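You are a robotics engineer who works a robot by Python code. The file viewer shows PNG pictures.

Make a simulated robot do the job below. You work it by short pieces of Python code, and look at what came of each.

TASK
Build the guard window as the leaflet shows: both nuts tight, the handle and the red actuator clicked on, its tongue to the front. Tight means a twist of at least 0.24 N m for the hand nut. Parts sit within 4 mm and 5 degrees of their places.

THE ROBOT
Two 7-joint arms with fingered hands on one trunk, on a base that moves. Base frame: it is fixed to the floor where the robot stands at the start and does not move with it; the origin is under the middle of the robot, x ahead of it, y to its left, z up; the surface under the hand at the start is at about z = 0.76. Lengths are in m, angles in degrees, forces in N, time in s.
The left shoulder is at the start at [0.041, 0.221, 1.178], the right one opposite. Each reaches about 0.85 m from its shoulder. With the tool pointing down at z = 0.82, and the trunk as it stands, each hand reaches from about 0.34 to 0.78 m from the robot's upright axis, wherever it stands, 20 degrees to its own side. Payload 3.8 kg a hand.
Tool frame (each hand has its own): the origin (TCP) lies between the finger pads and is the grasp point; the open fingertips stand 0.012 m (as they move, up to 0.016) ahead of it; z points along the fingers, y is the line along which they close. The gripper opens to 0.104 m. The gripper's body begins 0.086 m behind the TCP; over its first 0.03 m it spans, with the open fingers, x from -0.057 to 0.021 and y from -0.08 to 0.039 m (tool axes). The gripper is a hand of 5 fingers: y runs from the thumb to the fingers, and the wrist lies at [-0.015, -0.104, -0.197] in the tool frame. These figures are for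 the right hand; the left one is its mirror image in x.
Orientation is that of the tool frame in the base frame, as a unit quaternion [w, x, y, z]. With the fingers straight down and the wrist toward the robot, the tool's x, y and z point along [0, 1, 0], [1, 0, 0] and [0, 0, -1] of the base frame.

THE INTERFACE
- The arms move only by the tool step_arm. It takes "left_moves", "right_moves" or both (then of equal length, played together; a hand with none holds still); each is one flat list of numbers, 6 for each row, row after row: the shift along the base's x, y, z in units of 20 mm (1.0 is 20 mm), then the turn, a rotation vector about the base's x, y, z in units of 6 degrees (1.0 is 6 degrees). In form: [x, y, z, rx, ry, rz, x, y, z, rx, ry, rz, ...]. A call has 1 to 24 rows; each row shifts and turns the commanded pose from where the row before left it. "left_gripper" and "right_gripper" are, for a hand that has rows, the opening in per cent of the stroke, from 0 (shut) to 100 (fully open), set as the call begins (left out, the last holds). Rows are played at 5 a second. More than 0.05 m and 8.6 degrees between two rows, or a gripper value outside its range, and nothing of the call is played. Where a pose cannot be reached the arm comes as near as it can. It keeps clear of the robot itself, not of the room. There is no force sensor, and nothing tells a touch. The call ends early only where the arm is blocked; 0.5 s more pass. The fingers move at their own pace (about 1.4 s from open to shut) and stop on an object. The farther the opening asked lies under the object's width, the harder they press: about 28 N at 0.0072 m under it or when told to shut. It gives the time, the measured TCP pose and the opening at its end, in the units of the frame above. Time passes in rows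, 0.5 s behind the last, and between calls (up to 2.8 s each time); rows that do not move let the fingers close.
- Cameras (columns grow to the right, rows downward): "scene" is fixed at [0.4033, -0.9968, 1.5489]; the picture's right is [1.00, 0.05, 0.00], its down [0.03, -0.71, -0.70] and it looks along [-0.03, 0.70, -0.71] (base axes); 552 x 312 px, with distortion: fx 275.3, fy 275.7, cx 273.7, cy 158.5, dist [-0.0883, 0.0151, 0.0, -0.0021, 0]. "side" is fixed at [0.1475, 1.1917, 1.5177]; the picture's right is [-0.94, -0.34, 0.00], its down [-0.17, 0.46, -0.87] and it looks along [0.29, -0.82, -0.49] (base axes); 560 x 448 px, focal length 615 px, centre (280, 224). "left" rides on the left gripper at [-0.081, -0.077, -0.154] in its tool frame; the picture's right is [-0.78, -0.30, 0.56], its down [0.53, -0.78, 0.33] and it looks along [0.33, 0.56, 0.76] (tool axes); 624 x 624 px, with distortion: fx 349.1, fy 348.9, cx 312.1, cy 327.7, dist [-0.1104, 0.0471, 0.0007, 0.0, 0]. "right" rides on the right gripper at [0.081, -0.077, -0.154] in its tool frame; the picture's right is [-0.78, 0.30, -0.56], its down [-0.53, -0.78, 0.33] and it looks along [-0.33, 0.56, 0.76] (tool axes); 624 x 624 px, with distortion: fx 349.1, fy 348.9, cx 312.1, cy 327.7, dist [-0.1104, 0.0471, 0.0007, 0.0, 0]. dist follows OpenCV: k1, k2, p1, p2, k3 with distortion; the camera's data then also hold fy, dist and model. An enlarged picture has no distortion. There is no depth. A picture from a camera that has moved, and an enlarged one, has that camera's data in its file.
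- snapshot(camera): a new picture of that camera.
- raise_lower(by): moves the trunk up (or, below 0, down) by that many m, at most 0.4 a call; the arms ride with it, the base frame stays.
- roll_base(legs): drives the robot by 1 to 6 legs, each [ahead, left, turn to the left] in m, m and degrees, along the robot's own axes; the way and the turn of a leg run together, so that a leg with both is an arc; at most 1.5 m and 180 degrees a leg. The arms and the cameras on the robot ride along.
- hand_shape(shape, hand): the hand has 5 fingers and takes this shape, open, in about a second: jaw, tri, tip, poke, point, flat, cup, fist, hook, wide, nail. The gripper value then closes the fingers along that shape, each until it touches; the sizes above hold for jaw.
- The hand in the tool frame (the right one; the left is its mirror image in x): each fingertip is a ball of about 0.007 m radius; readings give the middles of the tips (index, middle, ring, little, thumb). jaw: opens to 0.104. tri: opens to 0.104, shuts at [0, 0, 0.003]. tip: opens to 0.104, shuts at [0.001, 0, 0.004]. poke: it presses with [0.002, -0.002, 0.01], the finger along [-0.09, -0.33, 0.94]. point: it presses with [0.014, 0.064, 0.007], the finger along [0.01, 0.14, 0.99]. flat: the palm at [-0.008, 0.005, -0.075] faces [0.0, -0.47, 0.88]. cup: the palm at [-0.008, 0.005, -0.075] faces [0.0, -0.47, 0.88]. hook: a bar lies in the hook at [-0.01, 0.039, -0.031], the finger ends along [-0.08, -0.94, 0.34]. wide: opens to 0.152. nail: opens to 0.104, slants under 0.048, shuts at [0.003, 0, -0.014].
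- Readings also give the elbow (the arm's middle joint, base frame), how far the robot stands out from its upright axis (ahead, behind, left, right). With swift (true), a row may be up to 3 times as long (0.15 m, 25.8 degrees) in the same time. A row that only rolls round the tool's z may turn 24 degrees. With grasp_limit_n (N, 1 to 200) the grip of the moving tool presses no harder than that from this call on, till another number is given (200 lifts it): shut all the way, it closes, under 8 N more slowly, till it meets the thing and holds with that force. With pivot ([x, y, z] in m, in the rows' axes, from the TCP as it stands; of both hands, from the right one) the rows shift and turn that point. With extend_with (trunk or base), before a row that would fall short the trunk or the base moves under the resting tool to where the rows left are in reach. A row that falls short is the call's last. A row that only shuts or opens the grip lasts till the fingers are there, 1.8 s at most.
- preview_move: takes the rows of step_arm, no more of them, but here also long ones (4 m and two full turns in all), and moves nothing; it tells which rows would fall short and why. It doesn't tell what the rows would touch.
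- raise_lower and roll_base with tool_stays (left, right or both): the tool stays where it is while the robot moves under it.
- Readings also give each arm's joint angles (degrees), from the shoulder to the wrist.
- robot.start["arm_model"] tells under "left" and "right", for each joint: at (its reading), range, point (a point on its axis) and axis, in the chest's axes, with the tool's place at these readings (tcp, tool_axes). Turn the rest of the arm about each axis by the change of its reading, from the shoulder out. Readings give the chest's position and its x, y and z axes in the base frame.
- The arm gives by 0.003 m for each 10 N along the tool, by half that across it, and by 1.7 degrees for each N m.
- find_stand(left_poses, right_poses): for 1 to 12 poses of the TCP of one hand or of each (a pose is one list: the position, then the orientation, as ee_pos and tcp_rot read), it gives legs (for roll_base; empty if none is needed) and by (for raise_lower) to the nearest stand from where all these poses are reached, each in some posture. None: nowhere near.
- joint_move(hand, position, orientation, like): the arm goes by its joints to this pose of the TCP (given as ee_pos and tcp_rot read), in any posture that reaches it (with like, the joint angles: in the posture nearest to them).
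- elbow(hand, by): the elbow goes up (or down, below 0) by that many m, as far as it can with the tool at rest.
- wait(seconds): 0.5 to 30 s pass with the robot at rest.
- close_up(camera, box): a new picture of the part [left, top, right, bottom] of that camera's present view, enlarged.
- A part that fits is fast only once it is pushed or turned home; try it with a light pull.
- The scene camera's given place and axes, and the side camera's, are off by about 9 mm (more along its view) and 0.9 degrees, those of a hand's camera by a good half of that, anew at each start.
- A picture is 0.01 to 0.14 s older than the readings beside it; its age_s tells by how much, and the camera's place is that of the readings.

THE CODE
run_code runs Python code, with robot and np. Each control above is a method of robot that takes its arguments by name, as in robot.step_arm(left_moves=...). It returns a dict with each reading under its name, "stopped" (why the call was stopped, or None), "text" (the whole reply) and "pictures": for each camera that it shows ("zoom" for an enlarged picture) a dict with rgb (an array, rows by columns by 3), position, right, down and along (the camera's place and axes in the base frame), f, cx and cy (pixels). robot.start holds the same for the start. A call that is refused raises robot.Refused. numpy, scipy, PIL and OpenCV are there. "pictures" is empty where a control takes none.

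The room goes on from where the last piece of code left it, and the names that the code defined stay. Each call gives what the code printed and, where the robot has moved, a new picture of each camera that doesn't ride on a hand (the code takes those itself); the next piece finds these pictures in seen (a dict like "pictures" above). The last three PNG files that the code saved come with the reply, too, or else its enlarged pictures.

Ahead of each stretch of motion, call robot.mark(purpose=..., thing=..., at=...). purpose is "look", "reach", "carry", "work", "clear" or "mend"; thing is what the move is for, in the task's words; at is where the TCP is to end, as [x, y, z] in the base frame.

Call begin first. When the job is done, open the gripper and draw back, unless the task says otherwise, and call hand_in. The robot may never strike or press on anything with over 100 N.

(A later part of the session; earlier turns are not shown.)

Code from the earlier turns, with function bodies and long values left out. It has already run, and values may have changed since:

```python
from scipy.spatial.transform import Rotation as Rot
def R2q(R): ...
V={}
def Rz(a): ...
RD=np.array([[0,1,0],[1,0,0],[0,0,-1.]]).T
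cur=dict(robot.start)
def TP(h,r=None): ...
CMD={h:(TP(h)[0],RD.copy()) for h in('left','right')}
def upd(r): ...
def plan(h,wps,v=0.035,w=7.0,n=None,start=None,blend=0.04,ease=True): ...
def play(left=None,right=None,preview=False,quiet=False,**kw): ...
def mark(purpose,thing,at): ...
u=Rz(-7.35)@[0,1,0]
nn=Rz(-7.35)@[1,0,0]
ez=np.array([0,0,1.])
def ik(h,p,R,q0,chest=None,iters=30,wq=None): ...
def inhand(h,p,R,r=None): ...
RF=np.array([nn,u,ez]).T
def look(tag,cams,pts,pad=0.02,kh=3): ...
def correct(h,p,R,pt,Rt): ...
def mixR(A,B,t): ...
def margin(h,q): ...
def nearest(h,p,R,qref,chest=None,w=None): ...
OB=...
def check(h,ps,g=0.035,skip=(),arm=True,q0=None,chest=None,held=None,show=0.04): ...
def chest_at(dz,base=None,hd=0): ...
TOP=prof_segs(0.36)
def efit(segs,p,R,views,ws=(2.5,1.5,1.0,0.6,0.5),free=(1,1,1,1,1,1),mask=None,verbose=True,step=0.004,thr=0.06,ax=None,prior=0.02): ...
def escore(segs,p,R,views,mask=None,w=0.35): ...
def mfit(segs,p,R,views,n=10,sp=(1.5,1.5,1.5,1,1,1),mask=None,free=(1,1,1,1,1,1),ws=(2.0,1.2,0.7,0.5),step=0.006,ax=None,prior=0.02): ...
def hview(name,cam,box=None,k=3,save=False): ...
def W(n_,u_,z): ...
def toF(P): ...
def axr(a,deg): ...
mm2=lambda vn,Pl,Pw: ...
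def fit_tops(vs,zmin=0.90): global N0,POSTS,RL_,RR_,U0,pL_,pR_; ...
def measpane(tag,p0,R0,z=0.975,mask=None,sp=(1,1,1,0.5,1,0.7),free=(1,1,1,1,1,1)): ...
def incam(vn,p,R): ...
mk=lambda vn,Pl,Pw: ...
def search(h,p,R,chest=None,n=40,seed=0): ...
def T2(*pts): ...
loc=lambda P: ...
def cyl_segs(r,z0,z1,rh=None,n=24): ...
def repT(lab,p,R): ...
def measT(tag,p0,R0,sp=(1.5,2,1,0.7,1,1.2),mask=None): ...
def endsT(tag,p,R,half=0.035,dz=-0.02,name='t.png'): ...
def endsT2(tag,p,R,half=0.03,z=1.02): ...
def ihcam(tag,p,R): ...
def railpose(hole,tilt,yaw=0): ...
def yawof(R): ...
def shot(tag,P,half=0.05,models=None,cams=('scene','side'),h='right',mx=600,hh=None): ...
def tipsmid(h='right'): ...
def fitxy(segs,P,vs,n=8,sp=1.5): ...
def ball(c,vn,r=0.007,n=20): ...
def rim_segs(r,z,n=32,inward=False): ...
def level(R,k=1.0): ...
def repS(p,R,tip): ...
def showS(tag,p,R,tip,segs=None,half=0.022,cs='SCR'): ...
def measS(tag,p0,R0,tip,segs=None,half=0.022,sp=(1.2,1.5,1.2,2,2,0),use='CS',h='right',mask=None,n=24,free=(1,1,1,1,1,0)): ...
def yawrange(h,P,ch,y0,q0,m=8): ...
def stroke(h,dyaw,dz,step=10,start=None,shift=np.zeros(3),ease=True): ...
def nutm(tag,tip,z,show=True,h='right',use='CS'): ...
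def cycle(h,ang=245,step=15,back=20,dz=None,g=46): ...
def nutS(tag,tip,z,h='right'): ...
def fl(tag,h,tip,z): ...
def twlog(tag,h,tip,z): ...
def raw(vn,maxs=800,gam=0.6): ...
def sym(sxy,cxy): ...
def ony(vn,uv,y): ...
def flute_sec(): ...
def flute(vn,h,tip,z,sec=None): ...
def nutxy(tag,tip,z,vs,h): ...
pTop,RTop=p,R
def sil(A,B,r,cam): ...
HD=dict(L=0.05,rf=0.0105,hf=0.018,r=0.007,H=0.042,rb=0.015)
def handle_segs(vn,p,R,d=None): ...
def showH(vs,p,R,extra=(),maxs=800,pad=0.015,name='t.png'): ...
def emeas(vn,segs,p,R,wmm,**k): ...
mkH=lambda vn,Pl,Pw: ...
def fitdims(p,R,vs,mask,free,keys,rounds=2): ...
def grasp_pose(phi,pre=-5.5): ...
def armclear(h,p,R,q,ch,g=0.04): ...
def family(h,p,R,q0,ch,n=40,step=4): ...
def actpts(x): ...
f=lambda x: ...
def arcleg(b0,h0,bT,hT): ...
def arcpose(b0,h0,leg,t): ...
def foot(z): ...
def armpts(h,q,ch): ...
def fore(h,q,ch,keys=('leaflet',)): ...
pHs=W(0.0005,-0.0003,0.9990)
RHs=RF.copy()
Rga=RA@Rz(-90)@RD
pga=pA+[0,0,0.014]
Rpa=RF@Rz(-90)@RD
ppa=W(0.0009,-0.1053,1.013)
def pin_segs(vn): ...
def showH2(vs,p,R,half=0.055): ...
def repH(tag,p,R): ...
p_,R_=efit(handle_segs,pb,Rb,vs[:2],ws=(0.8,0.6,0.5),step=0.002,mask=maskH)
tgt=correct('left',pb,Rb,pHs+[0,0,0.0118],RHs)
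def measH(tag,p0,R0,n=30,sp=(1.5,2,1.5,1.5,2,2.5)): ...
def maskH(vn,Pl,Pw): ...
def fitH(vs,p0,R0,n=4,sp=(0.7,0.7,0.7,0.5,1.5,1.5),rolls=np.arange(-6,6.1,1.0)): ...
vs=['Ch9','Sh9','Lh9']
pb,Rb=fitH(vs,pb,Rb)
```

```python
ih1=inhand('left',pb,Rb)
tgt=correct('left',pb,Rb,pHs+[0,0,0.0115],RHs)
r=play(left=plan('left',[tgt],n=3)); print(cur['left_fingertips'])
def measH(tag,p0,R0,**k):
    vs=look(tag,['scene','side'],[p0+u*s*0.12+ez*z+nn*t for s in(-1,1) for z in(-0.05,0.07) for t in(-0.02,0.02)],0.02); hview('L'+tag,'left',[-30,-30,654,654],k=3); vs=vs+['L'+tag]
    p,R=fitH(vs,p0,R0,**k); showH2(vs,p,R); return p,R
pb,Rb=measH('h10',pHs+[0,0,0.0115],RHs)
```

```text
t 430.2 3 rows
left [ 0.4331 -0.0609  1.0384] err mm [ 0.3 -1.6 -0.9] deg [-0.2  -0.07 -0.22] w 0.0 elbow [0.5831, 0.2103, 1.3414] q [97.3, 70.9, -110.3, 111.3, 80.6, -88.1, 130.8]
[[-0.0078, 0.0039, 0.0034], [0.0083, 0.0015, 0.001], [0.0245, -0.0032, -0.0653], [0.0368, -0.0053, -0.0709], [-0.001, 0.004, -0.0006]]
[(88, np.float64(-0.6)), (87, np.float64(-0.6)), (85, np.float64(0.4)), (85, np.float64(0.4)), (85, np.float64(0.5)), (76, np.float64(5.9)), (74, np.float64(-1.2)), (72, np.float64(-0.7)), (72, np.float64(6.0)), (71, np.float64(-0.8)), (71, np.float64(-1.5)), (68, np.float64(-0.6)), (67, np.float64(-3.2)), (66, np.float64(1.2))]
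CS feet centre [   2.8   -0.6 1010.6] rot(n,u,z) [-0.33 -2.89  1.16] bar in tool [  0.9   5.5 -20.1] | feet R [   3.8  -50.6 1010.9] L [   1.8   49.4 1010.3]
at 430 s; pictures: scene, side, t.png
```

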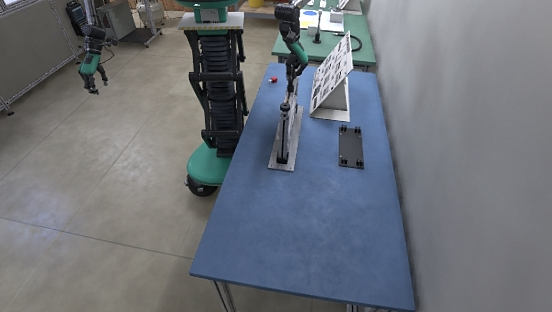

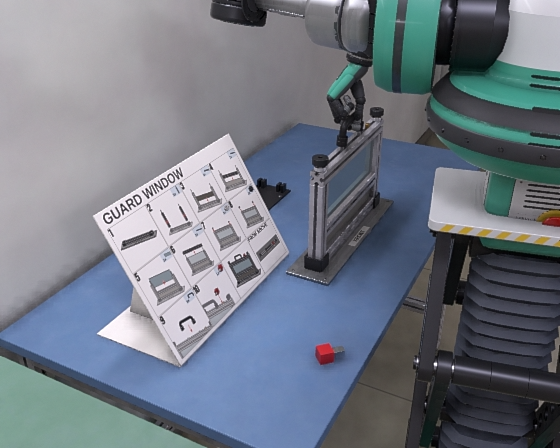

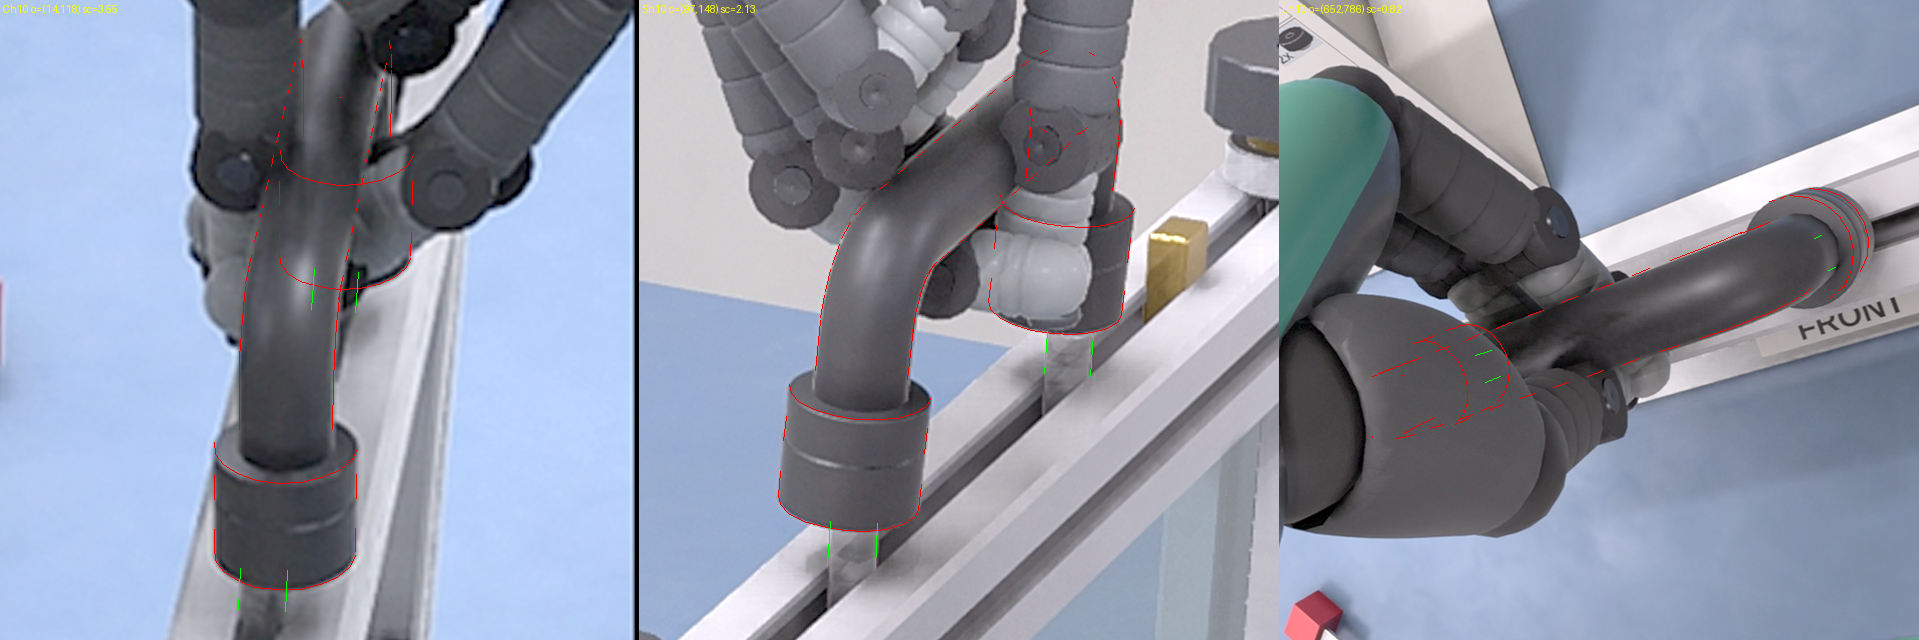

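```python
Rt_=axr(u,-2.9)@RHs
t1=correct('left',pb,Rb,pHs+[0,0,0.0113],Rt_)
t2=(t1[0]+[0,0,-0.003],t1[1]); t3=(t1[0]+[0,0,-0.0065]+nn*0.0005,t1[1])
r=play(left=[t1,t1,t2,t3]); print(cur['left_fingertips'])
pb,Rb=measH('h11',pHs+[0,0,0.0065],axr(u,-2)@RHs,sp=(0.7,0.7,2,0.5,1.5,1.0))
```

```text
t 431.6 4 rows
left [ 0.4312 -0.0596  1.0315] err mm [ 0.2 -1.  -1.1] deg [-0.25  0.04  0.03] w 0.0 elbow [0.5801, 0.2088, 1.3381] q [96.5, 70.6, -110.6, 111.3, 79.9, -87.3, 130.4]
[[-0.0076, 0.0042, 0.0049], [0.0083, 0.0015, 0.001], [0.0245, -0.0032, -0.0653], [0.0368, -0.0053, -0.0709], [-0.0002, 0.0041, -0.0002]]
[(87, np.float64(-0.4)), (87, np.float64(-0.4)), (87, np.float64(-0.4)), (87, np.float64(-0.4)), (86, np.float64(-0.4)), (86, np.float64(-0.4)), (86, np.float64(-0.4)), (83, np.float64(-0.4)), (82, np.float64(-6.2)), (80, np.float64(-5.6)), (80, np.float64(1.3)), (79, np.float64(-0.6)), (79, np.float64(-4.4)), (78, np.float64(-3.5))]
CS feet centre [   0.4   -0.4 1003.9] rot(n,u,z) [-0.53 -2.67 -0.12] bar in tool [  0.5   5.1 -20.2] | feet R [   0.3  -50.4 1004.3] L [   0.5   49.6 1003.4]
at 432 s; pictures: scene, side, t.png
```

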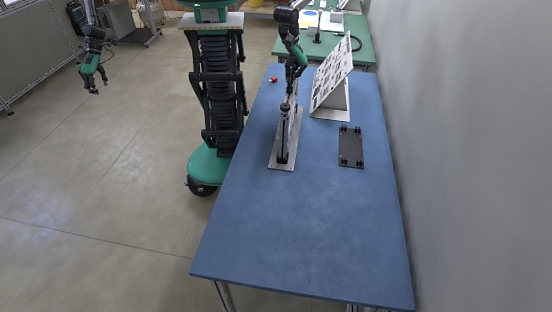

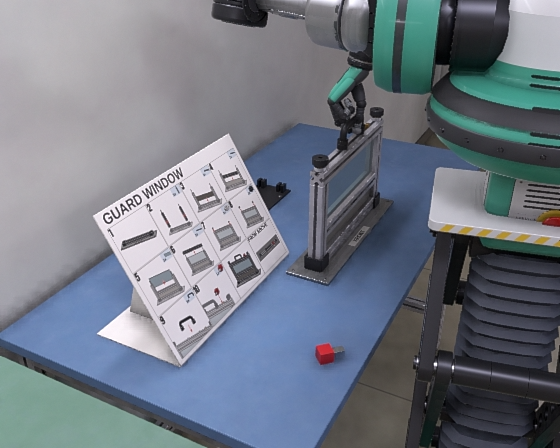

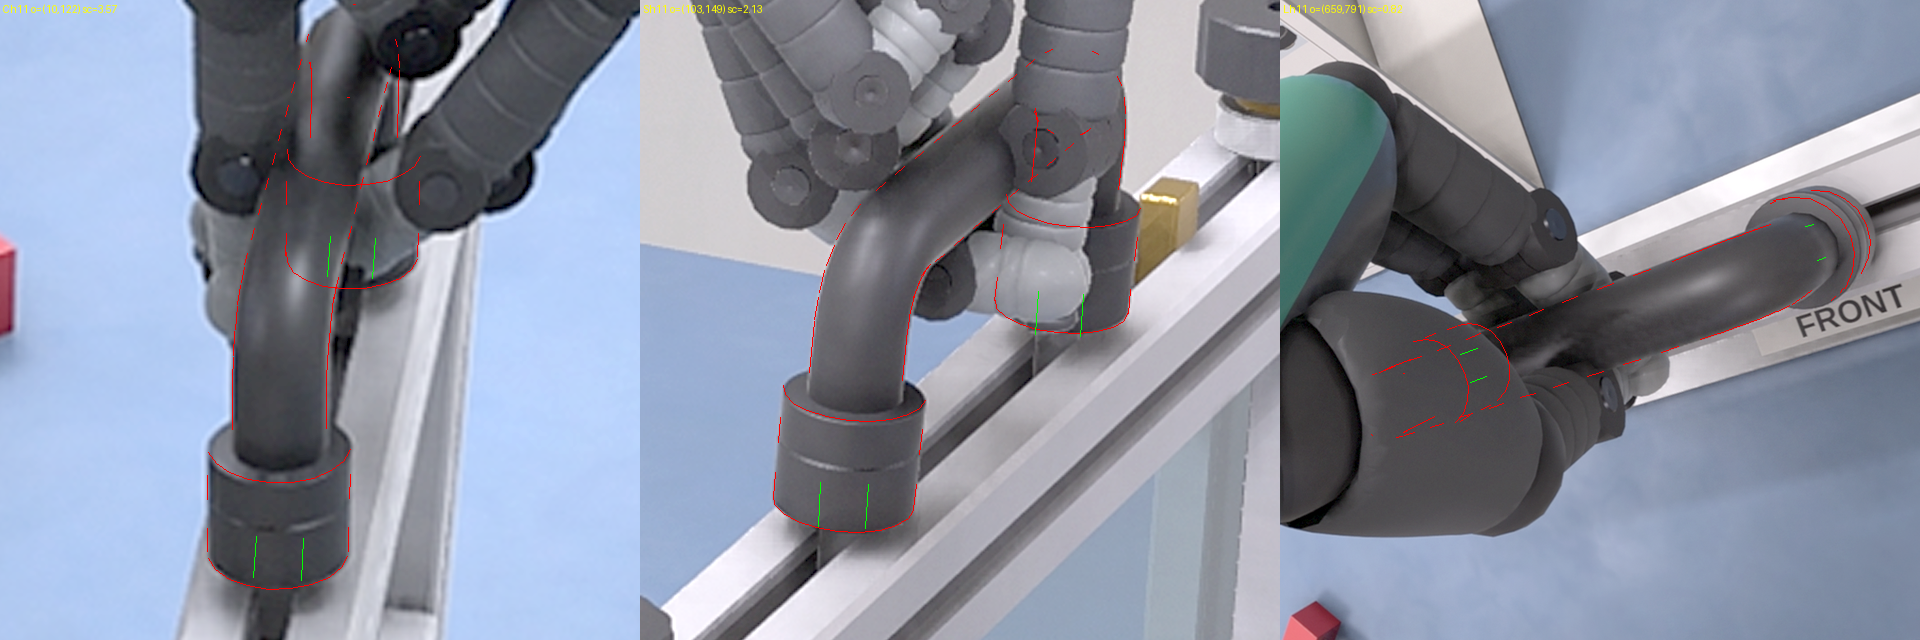

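```python
c0,cR=CMD['left']
r=play(left=plan('left',[(c0+[0,0,-0.006]+nn*0.002,cR)],n=2)); print(cur['left_fingertips'])
pb,Rb=measH('h12',pHs+[0,0,0.002],axr(u,-1)@RHs,sp=(0.7,0.7,1.5,0.5,1.5,0.5),rolls=np.arange(-3,3.1,1),n=6)
```

```text
t 432.5 2 rows
left [ 0.4334 -0.0605  1.027 ] err mm [ 0.4 -1.6  0.4] deg [-0.28 -0.11 -0.13] w 0.0 elbow [0.5809, 0.2095, 1.3395] q [95.9, 70.6, -110.7, 110.8, 79.4, -86.7, 130.1]
[[-0.0076, 0.0042, 0.0049], [0.0083, 0.0015, 0.001], [0.0245, -0.0032, -0.0653], [0.0368, -0.0053, -0.0709], [-0.0014, 0.004, -0.0015]]
[(86, np.float64(0.3)), (86, np.float64(-0.3)), (85, np.float64(-0.2)), (85, np.float64(-0.2)), (85, np.float64(-0.3)), (85, np.float64(-0.3)), (85, np.float64(-0.2)), (85, np.float64(-0.2)), (85, np.float64(-0.2)), (85, np.float64(-0.2)), (85, np.float64(-0.1)), (81, np.float64(-0.1)), (80, np.float64(-0.1)), (80, np.float64(2.2))]
CS feet centre [   0.     0.3 1000.3] rot(n,u,z) [0.24 0.73 0.24] bar in tool [  1.4   4.8 -21. ] | feet R [   0.2  -49.7 1000.1] L [  -0.2   50.3 1000.5]
at 433 s; pictures: scene, side, t.png
```

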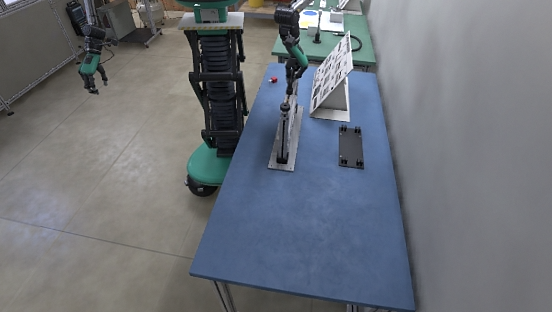

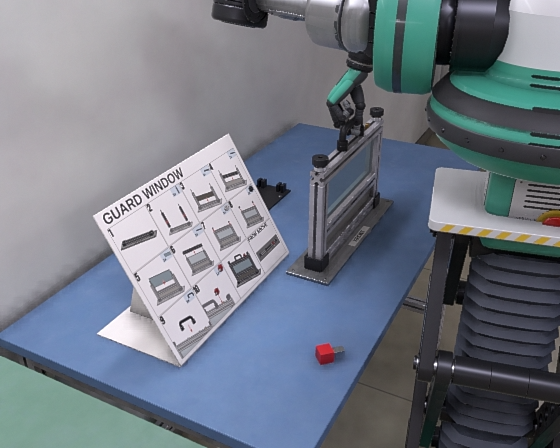

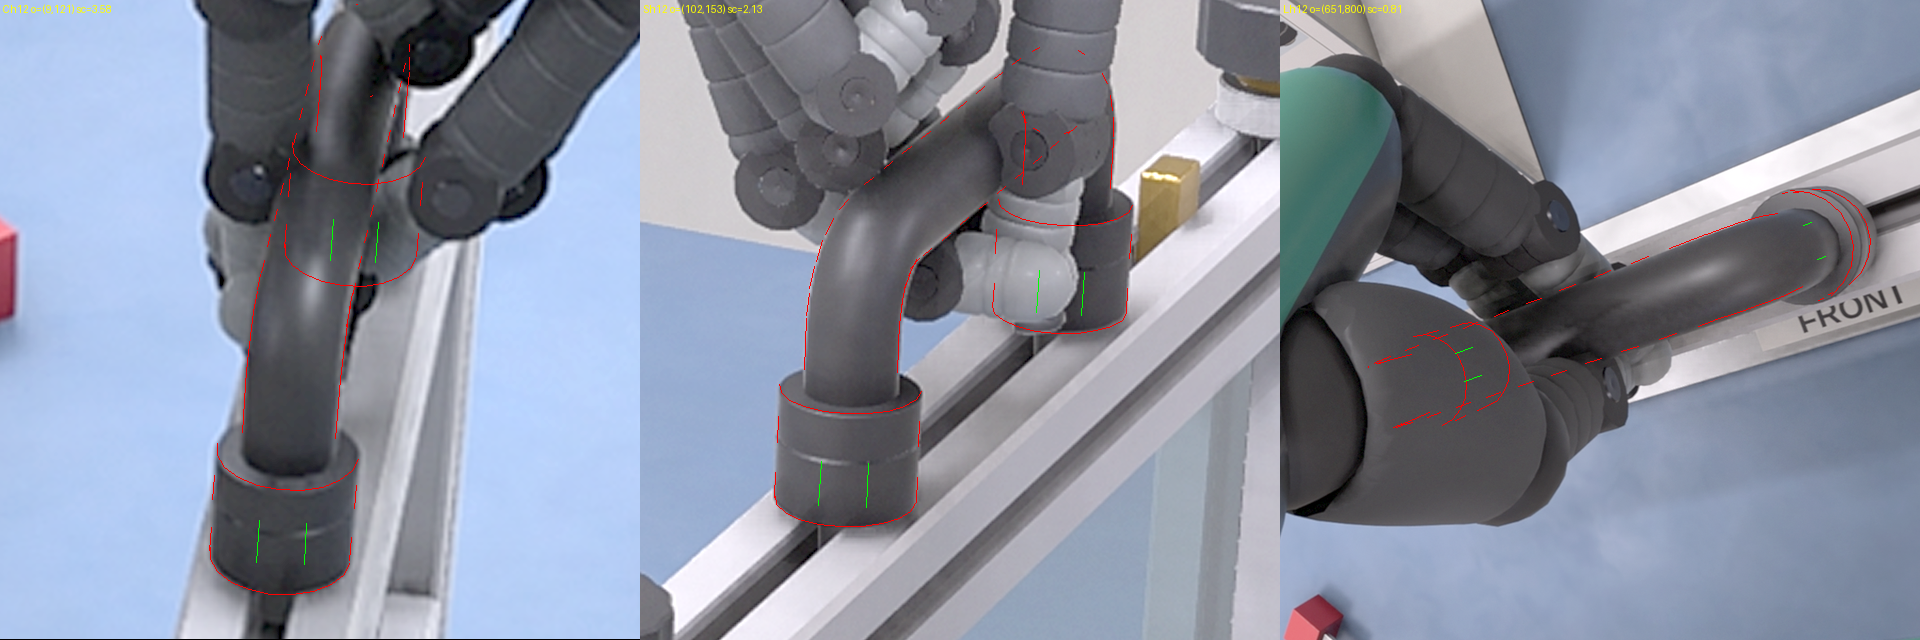

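```python
barW=W(0.0004,0.0,1.0003+HD['H']); Rup=RF@RD
tp,tR=TP('left'); c0,cR=CMD['left']; off=np.array([-0.0004,0.0012,0.0008])
bt=cR.T@(barW+off-c0)
R1=mixR(cR,Rup,0.45); p1=barW+off-R1@bt
p2=barW+off-Rup@np.array([0,0,0.0055])
ps=plan('left',[(p1,R1,0.004),(p2,Rup)],v=0.012,w=7.0)
for p,R in ps: print((R.T@(barW+off-p)*1e3).round(1),end=' ')
check('left',ps,g=0.026)
mark('reach','handle',p2)
r=play(left=[CMD['left']]+ps,left_gripper=36,grasp_limit_n=200); print(cur['left_fingertips'])
pb,Rb=measH('h13',pb,Rb,sp=(0.5,0.5,0.7,0.3,1.0,0.3),rolls=[-1,0,1],n=4)
```

```text
[  1.1   4.  -22.1] [  1.1   4.1 -22. ] [  0.9   4.2 -18.4] [ 0.5  3.7 -8.4] [0.2 1.5 1.3] [0.  0.  5.5] clear: {'pane': (30, 0, 'hand0'), 'top': (-5, 0, 'hand0')} | q_end [  99.   66. -116.  122.   58. -100.  136.] min margin 15 err 0.0
t 435.8 7 rows
left [ 0.4466 -0.0594  1.0498] err mm [ 0.8 -0.8 -0.8] deg [ 0.17  0.15 -0.48] w 0.0376 elbow [0.5703, 0.1871, 1.3503] q [100.9, 65.4, -117.7, 121.7, 58.0, -98.6, 135.7]
[[-0.0086, 0.025, 0.0044], [0.0081, 0.0258, 0.0042], [0.025, -0.0064, -0.0547], [0.0358, -0.0084, -0.0624], [-0.0003, -0.0264, 0.0028]]
[(86, np.float64(-0.1)), (86, np.float64(-0.1)), (86, np.float64(-0.0)), (86, np.float64(-0.0)), (86, np.float64(-0.0)), (86, np.float64(-0.0)), (86, np.float64(-0.0)), (86, np.float64(-0.0)), (83, np.float64(0.0)), (83, np.float64(0.1)), (83, np.float64(-0.1)), (81, np.float64(0.3))]
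CS feet centre [   0.1   -0.1 1000.6] rot(n,u,z) [0.24 0.62 0.28] bar in tool [-0.7 -0.1  5.2] | feet R [   0.4  -50.1 1000.4] L [  -0.1   49.9 1000.8]
at 436 s; pictures: scene, side, t.png
```

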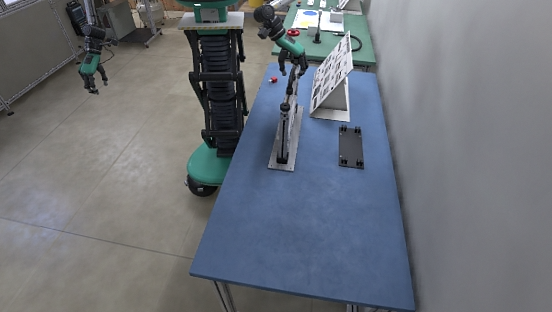

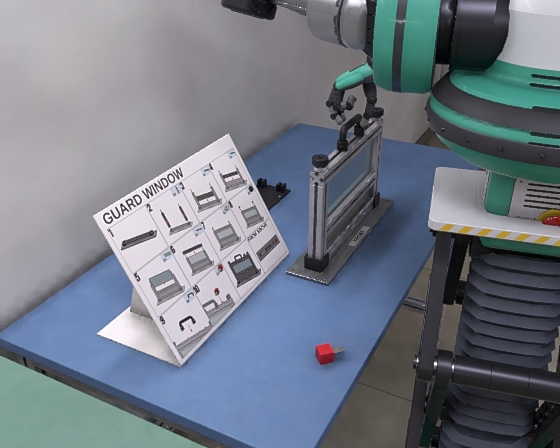

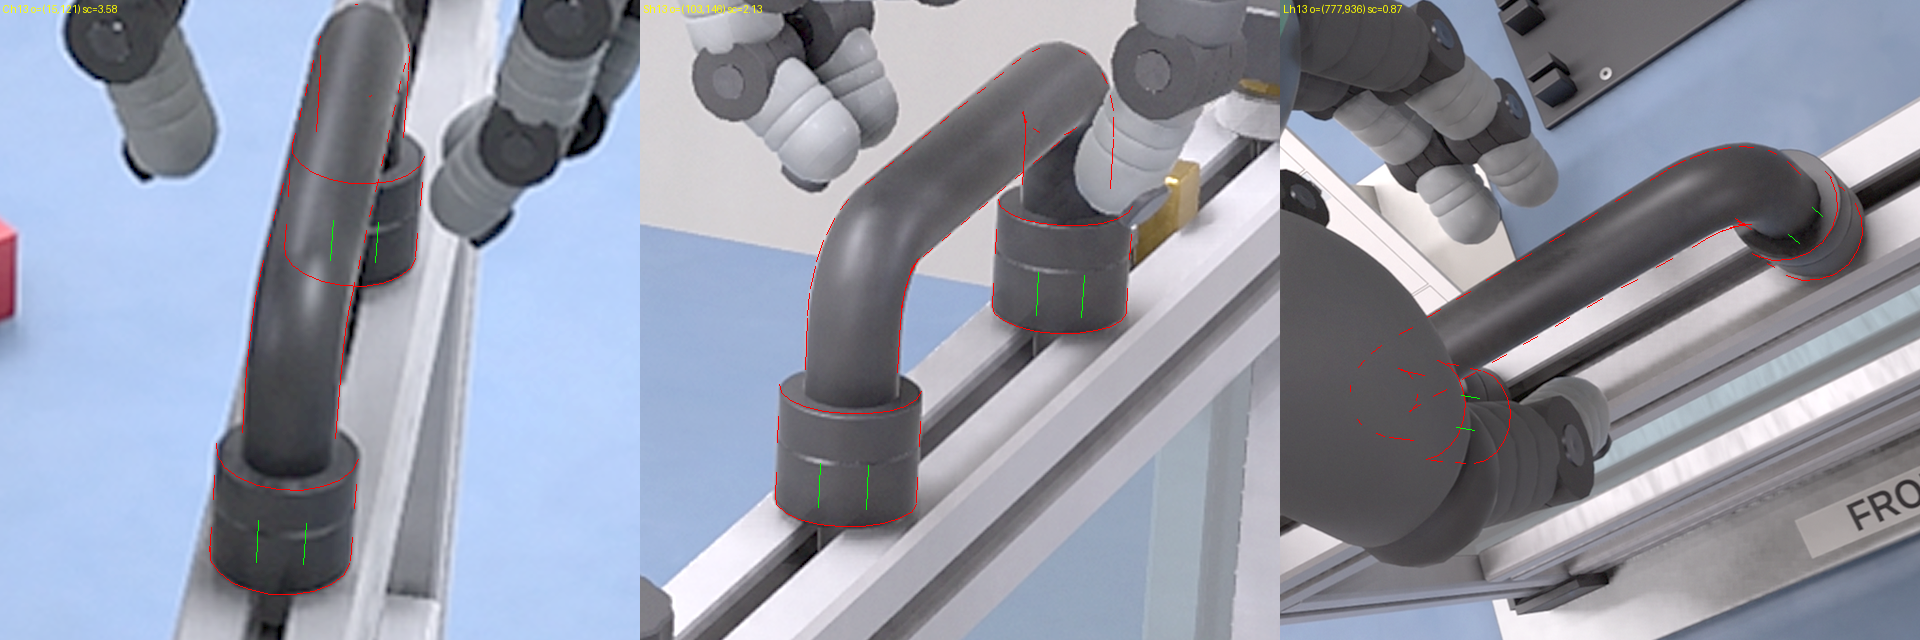

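```python
c0,cR=CMD['left']; cG=c0.copy()
mark('work','handle',c0-[0,0,0.003])
r=play(left=[(c0,cR)]*3+[(c0-[0,0,0.003*k],cR) for k in(1,2,3)],left_gripper=0); print(cur['left_fingertips'])
pb,Rb=measH('h14',pb-[0,0,0.0008],Rb,sp=(0.5,0.5,0.7,0.3,1.0,0.3),rolls=[-1,0,1],n=4)
```

```text
t 438.8 6 rows
left [ 0.4451 -0.0589  1.0466] err mm [-0.7 -0.3  5. ] deg [-0.33 -0.14 -0.07] w 0.0107 elbow [0.5709, 0.187, 1.3455] q [100.2, 65.2, -117.5, 121.5, 57.5, -98.6, 136.5]
[[-0.0099, 0.0127, 0.0036], [0.0084, 0.0134, 0.0027], [0.0252, -0.0051, -0.0657], [0.0376, -0.0059, -0.0699], [-0.0004, -0.0113, 0.0018]]
[(89, np.float64(-0.5)), (89, np.float64(-0.5)), (89, np.float64(-0.5)), (89, np.float64(-0.5)), (89, np.float64(-0.5)), (72, np.float64(-0.2)), (71, np.float64(-0.4)), (70, np.float64(-0.3)), (69, np.float64(0.3)), (67, np.float64(-0.7)), (66, np.float64(-0.6)), (42, np.float64(-0.5))]
CS feet centre [ -0.9  -0.5 999.3] rot(n,u,z) [ 0.21  0.31 -0.38] bar in tool [-1.4  0.2  3.3] | feet R [ -1.2 -50.5 999.1] L [ -0.5  49.5 999.5]
at 439 s; pictures: scene, side, t.png
```

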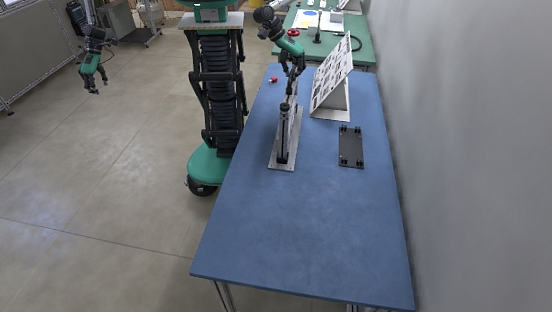

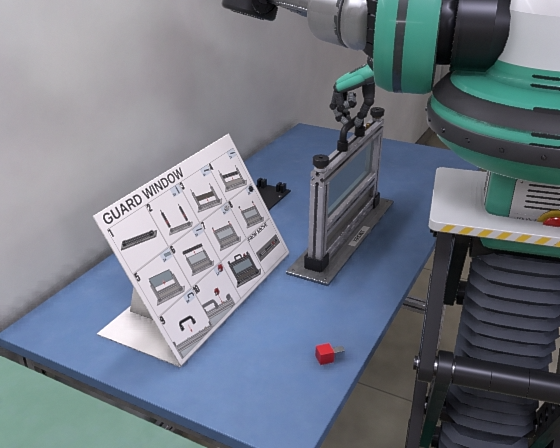

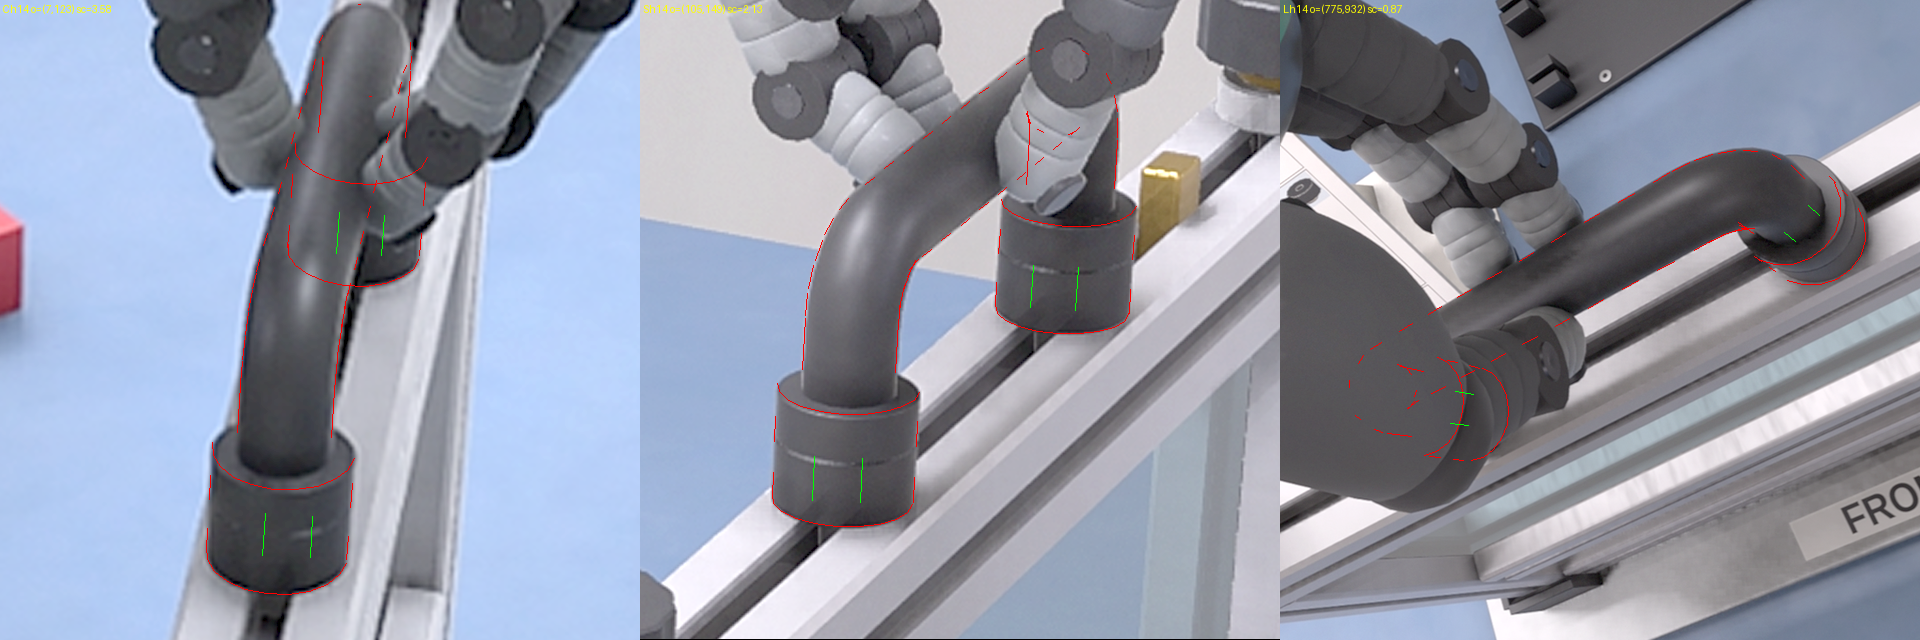

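```python
cP=cG+nn*0.0007
r=play(left=[(cP-[0,0,0.003],cR),(cP+[0,0,0.0005],cR),(cP+[0,0,0.0025],cR)]); print(cur['left_fingertips'])
pb,Rb=measH('h15',pb+[0,0,0.0008],Rb,sp=(0.5,0.5,1.5,0.3,1.0,0.3),rolls=[-2,-1,0,1,2],n=6)
pT2,RT2=efit(TOP,pTop,RTop,['Ch15','Sh15'],ws=(1.5,1.0,0.6,0.5),ax=RF); repT('top',pT2,RT2)
```

```text
t 439.5 3 rows
left [ 0.4481 -0.0585  1.0483] err mm [ 1.6  0.2 -4.8] deg [ 0.18  0.31 -0.24] w 0.0093 elbow [0.5688, 0.1857, 1.35] q [100.5, 65.5, -117.2, 121.6, 58.1, -99.0, 135.7]
[[-0.01, 0.0115, 0.0042], [0.0069, 0.0123, 0.0028], [0.0252, -0.0051, -0.0657], [0.0373, -0.0042, -0.0706], [-0.0004, -0.0113, 0.0018]]
[(89, np.float64(-0.5)), (88, np.float64(-0.5)), (88, np.float64(-0.5)), (88, np.float64(-0.5)), (88, np.float64(-0.5)), (88, np.float64(-0.5)), (83, np.float64(-0.2)), (83, np.float64(-0.3)), (83, np.float64(-0.2)), (83, np.float64(-0.1)), (83, np.float64(-0.3)), (83, np.float64(-0.1)), (83, np.float64(0.8)), (83, np.float64(-0.0))]
CS feet centre [  0.2  -0.5 999.3] rot(n,u,z) [ 0.17  0.51 -0.42] bar in tool [-2.2 -1.5  5. ] | feet R [ -0.2 -50.5 999.1] L [  0.6  49.5 999.4]
{'Ch15': (410, 0.34), 'Sh15': (650, 0.21)}
top centre [  0.1  -0.4 983.9] rot [0.04 1.13 0.12] | holes bottom: R [   0.2 -165.4  968.8] L [ -0.6 164.6 969.1]
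at 440 s; pictures: scene, side, t.png
```

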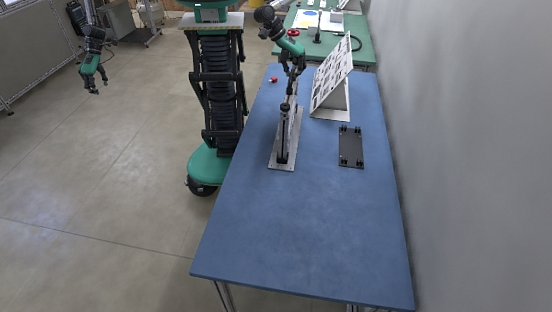

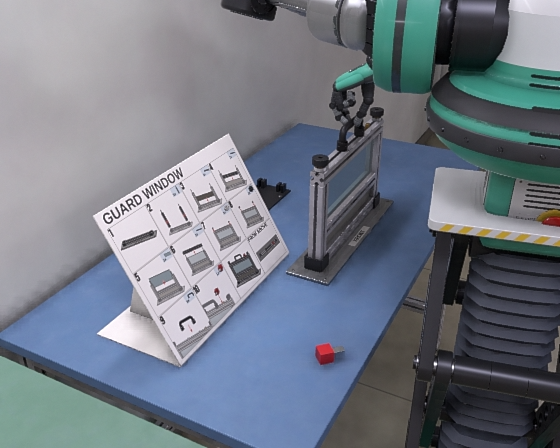

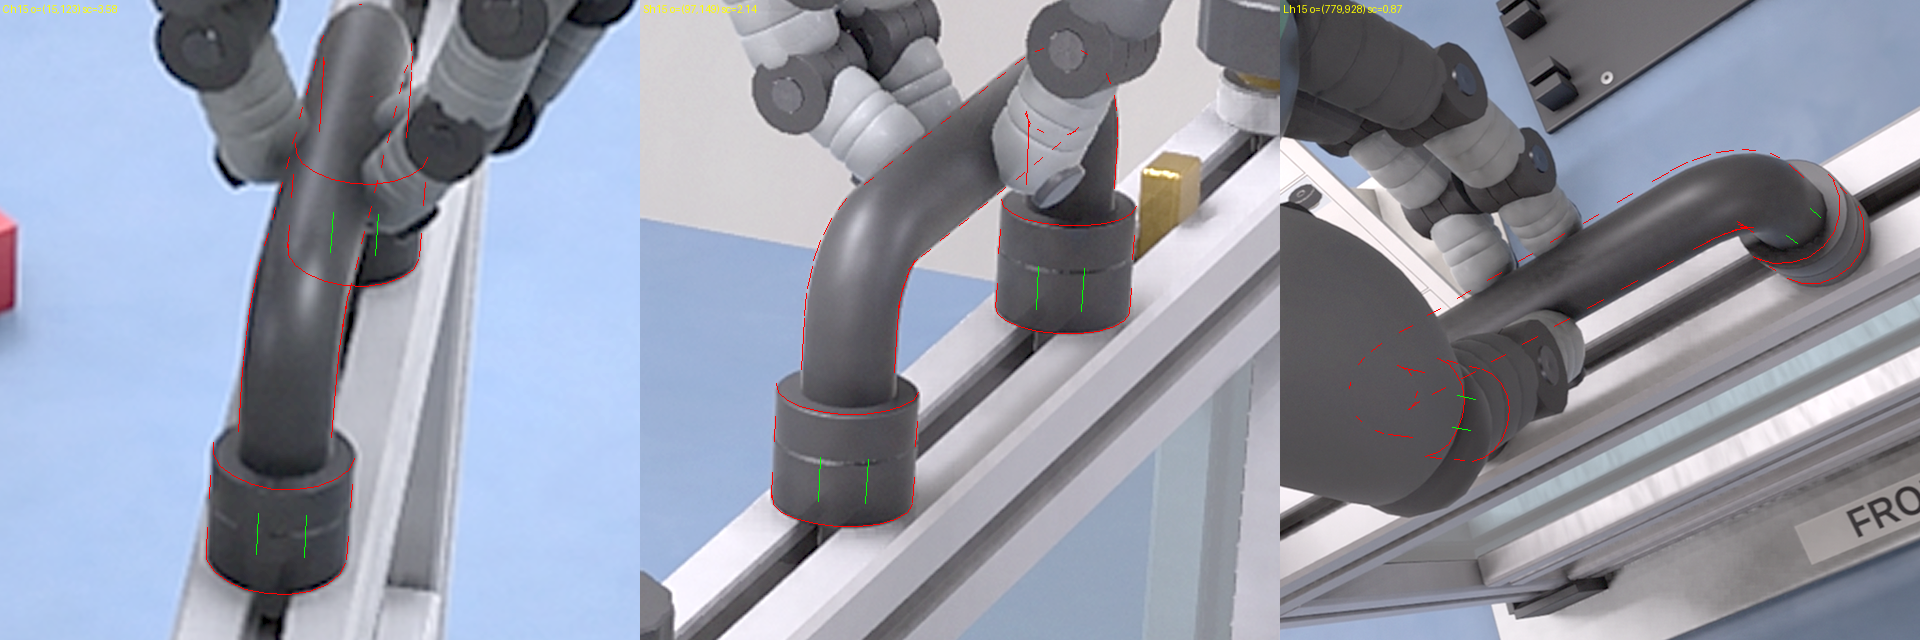

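```python
OB['handle']=(W(0,0,1.025),RF,np.array([0.012,0.062,0.026]))
OB['top']=(W(0,0,0.984),RF,np.array([0.015,0.18,0.015]))
bq=cur['robot x, y, heading']; b1=np.array(bq[:2]); h1=bq[2]; qn=np.array(cur['left_joint angles'])
Ps=cP+[0,0,0.05]
def tryst(n_,u_,hT,verbose=False):
    bT=W(n_,u_,0)[:2]; lg=arcleg(b1,h1,bT,hT); q=qn; mg=[]; me=0; sc=[]
    q,e,_=ik('left',Ps,cR,q,chest_at(0.15,b1,h1))
    for t in np.linspace(0,1,12):
        b,h=arcpose(b1,h1,lg,t); ch=chest_at(0.15,b,h); q,e,pts=ik('left',Ps,cR,q,ch); mg.append(margin('left',q)); me=max(me,e)
        sc+= [toF(np.r_[b+Rz(h)[:2,:2]@np.array(c),0])[0] for c in((0.10,0.145),(0.10,-0.145),(-0.156,0.145))]
    m1=min(mg); mg=[]
    psA=plan('left',[(np.r_[pga[:2]+[0.03,-0.2],1.09],mixR(cR,Rga,0.55),0.12),(pga+[0,0,0.12],Rga,0.06),(pga,Rga)],start=(Ps,cR))
    for p,R in psA: q,e,pts=ik('left',p,R,q,ch); mg.append(margin('left',q)); me=max(me,e)
    m2=min(mg); qa=q; mg=[]
    psB=plan('left',[(pga+[0,0,0.12],Rga,0.06),(np.r_[pga[:2]+[0.0,-0.2],1.09],mixR(Rga,Rpa,0.5),0.12),(ppa+[0,0,0.08],Rpa,0.04),(ppa,Rpa)],start=(pga,Rga))
    for p,R in psB: q,e,pts=ik('left',p,R,q,ch); mg.append(margin('left',q)); me=max(me,e)
    print((n_,u_,hT),'margins',round(m1),round(m2),round(min(mg)),'err %.1f'%(me*1e3),'scissor n %.3f'%max(sc),'q pick',qa.round(0),'q peg',q.round(0),'elbow',toF(pts[3]).round(2))
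for st in[(-0.45,0.02,-22),(-0.47,0.1,-35),(-0.50,0.05,-40),(-0.52,0.1,-50),(-0.45,0.1,-15),(-0.55,0.15,-60),(-0.42,0.0,-7),(-0.5,0.15,-25)]: tryst(*st)
```

```text
(-0.45, 0.02, -22) margins 10 0 0 err 40.1 scissor n -0.242 q pick [ 139.  147. -147.   86.   90.  -60.  -82.] q peg [ 100.   27. -123.   91.  121.  -27.  -33.] elbow [-0.09  0.27  1.36]
(-0.47, 0.1, -35) margins 10 0 0 err 51.4 scissor n -0.242 q pick [ 120.  147. -147.  100.   95.  -43.  -69.] q peg [  95.   33. -117.   88.  107.  -30.  -18.] elbow [-0.06  0.29  1.34]
(-0.5, 0.05, -40) margins 10 0 0 err 21.0 scissor n -0.242 q pick [ 121.  147. -147.   88.  106.  -40.  -81.] q peg [ 80.  52. -96.  94.  95. -41. -21.] elbow [-0.09  0.3   1.29]
(-0.52, 0.1, -50) margins 10 0 0 err 29.8 scissor n -0.242 q pick [  48.   88. -147.   93.   93.   46.   -6.] q peg [-59. 146.  21.  93.  -2.  15. 111.] elbow [-0.09  0.22  1.43]
(-0.45, 0.1, -15) margins 10 0 0 err 150.7 scissor n -0.242 q pick [   2.   78.  -61.   96.  163.   -5. -110.] q peg [-66. 147.  50. 113. 101.  -9. -10.] elbow [-0.15  0.42  1.42]
(-0.55, 0.15, -60) margins 10 0 0 err 44.5 scissor n -0.242 q pick [ 103.  147. -147.   97.  -67.   25.  113.] q peg [-59. 139.  18.  88.  -7.  16. 116.] elbow [-0.09  0.22  1.43]
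(-0.42, 0.0, -7) margins 10 0 2 err 0.0 scissor n -0.242 q pick [  17.   78.  -74.   82.  163.  -22. -114.] q peg [ 49.  12. -58.  86.  67. -73. -34.] elbow [-0.18  0.26  1.15]
(-0.5, 0.15, -25) margins 10 0 0 err 144.8 scissor n -0.242 q pick [  74.   75. -147.   99.  -78.  -19.  153.] q peg [-66. 147.  48. 104. -73.   9. 168.] elbow [-0.15  0.42  1.42]
at 440 s; pictures: none, as the robot has not moved
```

```python
def mkA(st): return plan('left',[(W(-0.01,0.22,1.07),mixR(cR,Rga,0.45),0.08),(pga+[0.02,-0.03,0.14],mixR(cR,Rga,0.93),0.06),(pga+[0,0,0.05],Rga,0.03),(pga,Rga)],start=(st,cR))
def mkB(): return plan('left',[(pga+[0,0,0.04],Rga,0.03),(W(-0.07,0.33,0.95),mixR(Rga,Rpa,0.2),0.08),(W(0.0,0.20,1.095),mixR(Rga,Rpa,0.5),0.08),(ppa+[0,0,0.082],Rpa,0.04),(ppa,Rpa)],start=(pga,Rga))
def run(ps,q,ch):
    mg=[];me=0;st=0;dm=9
    for p,R in ps:
        q1,e,pts=nearest('left',p,R,q,ch); st=max(st,np.abs(q1-q).max()); q=q1; mg.append(margin('left',q)); me=max(me,e); dm=min(dm,np.linalg.norm(pts[5]-pts[1]))
    return q,round(min(mg)),round(me*1e3,1),round(st),round(dm,2),pts
def tryst(n_,u_,hT,dz=0.15):
    bT=W(n_,u_,0)[:2]; lg=arcleg(b1,h1,bT,hT)
    q,e,_=ik('left',Ps,cR,qn,chest_at(0.15,b1,h1))
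    for t in np.linspace(0,1,12):
        b,h=arcpose(b1,h1,lg,t); ch=chest_at(0.15,b,h); q,e,pts=ik('left',Ps,cR,q,ch)
    q0=q; ch=chest_at(dz,b,h)
    qa,*A,ptsa=run(mkA(Ps),q0,ch); qb,*B,pts=run(mkB(),qa,ch)
    print((n_,u_,hT,dz),'q0',q0.round(0),'e%.0f'%(e*1e3),'| A',A,qa.round(0),'| B',B,qb.round(0))
for st in[(-0.45,0.02,-22),(-0.42,0.0,-7),(-0.50,0.05,-7),(-0.50,0.12,-7),(-0.52,0.1,-20),(-0.55,0.15,-30),(-0.58,0.2,-45),(-0.55,0.05,-30),(-0.50,0.15,10),(-0.6,0.3,-60)]: tryst(*st)
```

```text
(-0.45, 0.02, -22, 0.15) q0 [ 104.   41. -110.  122.   56.  -81.  102.] e0 | A [0, np.float64(27.3), 25, np.float64(0.28)] [  83.   94. -147.   97.  164.  -10. -105.] | B [0, np.float64(19.9), 13, np.float64(0.35)] [ 72.  34. -87.  91.  89. -49. -23.]
(-0.42, 0.0, -7, 0.15) q0 [ 102.   27. -107.  118.   56.  -77.   98.] e0 | A [10, np.float64(0.0), 76, np.float64(0.31)] [  -1.   75.  -51.   82.  148.  -24. -104.] | B [15, np.float64(0.0), 10, np.float64(0.38)] [ 53.  14. -63.  86.  72. -69. -33.]
(-0.5, 0.05, -7, 0.15) q0 [  99.   15. -105.   95.   60.  -72.   88.] e0 | A [15, np.float64(0.0), 19, np.float64(0.38)] [ 41.  68. -92.  78. 149. -19. -94.] | B [18, np.float64(0.0), 11, np.float64(0.44)] [ 79.  -1. -94.  50. 112. -52. -49.]
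(-0.5, 0.12, -7, 0.15) q0 [  98.    2. -104.   83.   61.  -73.   88.] e0 | A [15, np.float64(0.0), 19, np.float64(0.38)] [ 45.  65. -98.  86. 124. -10. -67.] | B [0, np.float64(0.7), 14, np.float64(0.42)] [ 76. -23. -90.  20. 112. -57. -58.]
(-0.52, 0.1, -20, 0.15) q0 [ 100.   21. -107.   95.   60.  -75.   93.] e0 | A [13, np.float64(0.0), 61, np.float64(0.35)] [  5.  76. -59.  88. 149.  -9. -92.] | B [15, np.float64(0.0), 23, np.float64(0.4)] [ 66.   5. -66.  52.  81. -61. -41.]
(-0.55, 0.15, -30, 0.15) q0 [  99.   25. -108.   89.   61.  -76.   94.] e0 | A [14, np.float64(0.0), 48, np.float64(0.34)] [  63.   79. -132.   93.   89.   15.  -13.] | B [16, np.float64(0.0), 26, np.float64(0.39)] [ 80.   9. -96.  43. 114. -48. -45.]
(-0.58, 0.2, -45, 0.15) q0 [ 101.   36. -110.   89.   61.  -78.   96.] e0 | A [11, np.float64(0.0), 57, np.float64(0.33)] [  56.   85. -132.   98.  -73.  -24.  157.] | B [0, np.float64(75.9), 22, np.float64(0.37)] [-66. 147.  36.  85. -28.  12. 133.]
(-0.55, 0.05, -30, 0.15) q0 [ 103.   44. -111.  106.   58.  -75.   93.] e0 | A [0, np.float64(23.4), 141, np.float64(0.35)] [-43.  69.  -6.  81. 150. -20. -99.] | B [0, np.float64(54.1), 42, np.float64(0.41)] [-66. 147.  38.  92. 154. -16. -60.]
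(-0.5, 0.15, 10, 0.15) q0 [ 85. -23. -92.  58.  52. -74.  72.] e14 | A [4, np.float64(0.0), 12, np.float64(0.44)] [ 50.  43. -95.  75. 102. -21. -51.] | B [0, np.float64(51.8), 12, np.float64(0.48)] [ 71. -23. -90.  45.  98. -42. -48.]
(-0.6, 0.3, -60, 0.15) q0 [ 100.   40. -111.   79.   63.  -79.   97.] e0 | A [13, np.float64(0.0), 31, np.float64(0.31)] [  51.   86. -132.  104.  -53.  -35.  148.] | B [0, np.float64(66.2), 19, np.float64(0.35)] [-66. 147.  28.  75. -13.  13. 127.]
at 440 s; pictures: none, as the robot has not moved
```

```python
def run2(ps,q,ch):
    mg=[];me=0;st=0;q6=[]
    for p,R in ps:
        q1,e,pts=ik('left',p,R,q,ch); st=max(st,np.abs(q1-q).max()); q=q1; mg.append(margin('left',q)); me=max(me,e); q6.append(q[5])
    return q,round(min(mg)),round(float(me*1e3),1),round(st),round(max(q6))
def tryst2(n_,u_,hT,dz=0.15):
    bT=W(n_,u_,0)[:2]; lg=arcleg(b1,h1,bT,hT)
    q,e,_=ik('left',Ps,cR,qn,chest_at(0.15,b1,h1))
    for t in np.linspace(0,1,12):
        b,h=arcpose(b1,h1,lg,t); ch=chest_at(0.15,b,h); q,e,pts=ik('left',Ps,cR,q,ch)
    q0=q; ch=chest_at(dz,b,h)
    qa,*A=run2(mkA(Ps),q0,ch); qb,*B=run2(mkB(),qa,ch)
    print((n_,u_,hT,dz),'| A',A,qa.round(0),'| B',B,qb.round(0))
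for st in[(-0.50,0.05,-7),(-0.50,0.05,0),(-0.48,0.02,3),(-0.53,0.02,-7),(-0.53,0.05,-15),(-0.50,0.05,-7,0.06),(-0.50,0.05,0,0.06),(-0.53,0.05,-15,0.06),(-0.53,0.05,-25,0.06),(-0.5,0.0,10,0.15),(-0.5,0.0,10,0.06)]: tryst2(*st)
print(robot.find_stand(left_poses=[list(map(float,np.r_[p,R2q(R)])) for p,R in((pga,Rga),(pga+[0,0,0.12],Rga),(ppa+[0,0,0.08],Rpa),(ppa,Rpa))])['text'])
```

```text
(-0.5, 0.05, -7, 0.15) | A [2, 0.0, 20, -16] [  50.   68. -104.   78.  162.  -18. -103.] | B [6, 0.0, 11, -17] [  88.   -4. -113.   50.  135.  -45.  -56.]
(-0.5, 0.05, 0, 0.15) | A [20, 0.0, 18, -21] [  51.   59. -100.   72.  144.  -22.  -90.] | B [7, 0.0, 10, -21] [  81.  -16. -104.   34.  128.  -54.  -61.]
(-0.48, 0.02, 3, 0.15) | A [16, 0.0, 17, -24] [  51.   58. -101.   69.  148.  -26.  -95.] | B [14, 0.0, 7, -25] [  84.   -9. -106.   49.  127.  -50.  -57.]
(-0.53, 0.02, -7, 0.15) | A [3, 0.0, 17, -23] [  50.   63. -102.   66.  161.  -26. -102.] | B [6, 0.0, 8, -24] [  84.   -3. -107.   42.  132.  -52.  -61.]
(-0.53, 0.05, -15, 0.15) | A [0, 0.0, 23, -15] [  34.   73.  -88.   77.  164.  -18. -105.] | B [3, 0.0, 14, -17] [ 78.   7. -92.  51. 110. -53. -49.]
(-0.5, 0.05, -7, 0.06) | A [22, 0.0, 12, -18] [  80.   81. -125.   97.  137.  -18.  -76.] | B [20, 0.0, 11, -20] [  96.    2. -102.   60.  124.  -52.  -44.]
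(-0.5, 0.05, 0, 0.06) | A [29, 0.0, 12, -23] [  71.   73. -111.   92.  127.  -23.  -68.] | B [13, 0.0, 9, -24] [ 92. -10. -97.  48. 122. -58. -49.]
(-0.53, 0.05, -15, 0.06) | A [4, 0.0, 16, -17] [  97.   88. -143.   96.  147.  -17.  -85.] | B [3, 0.0, 15, -20] [  98.   11. -106.   61.  127.  -51.  -45.]
(-0.53, 0.05, -25, 0.06) | A [0, 0.0, 17, -23] [ 106.  112. -147.  100.  123.  -23.  -71.] | B [7, 0.0, 10, -25] [ 91.  29. -94.  76. 109. -53. -32.]
(-0.5, 0.0, 10, 0.15) | A [27, 0.0, 13, -31] [ 50.  44. -91.  51. 137. -38. -92.] | B [0, 3.3, 10, -37] [ 76. -23. -89.  27. 113. -62. -68.]
(-0.5, 0.0, 10, 0.06) | A [32, 0.0, 11, -37] [ 63.  59. -96.  75. 126. -37. -74.] | B [6, 0.0, 9, -37] [ 89. -17. -92.  40. 119. -65. -58.]
legs: []
by: 0.0
at 440 s; pictures: scene, side
```

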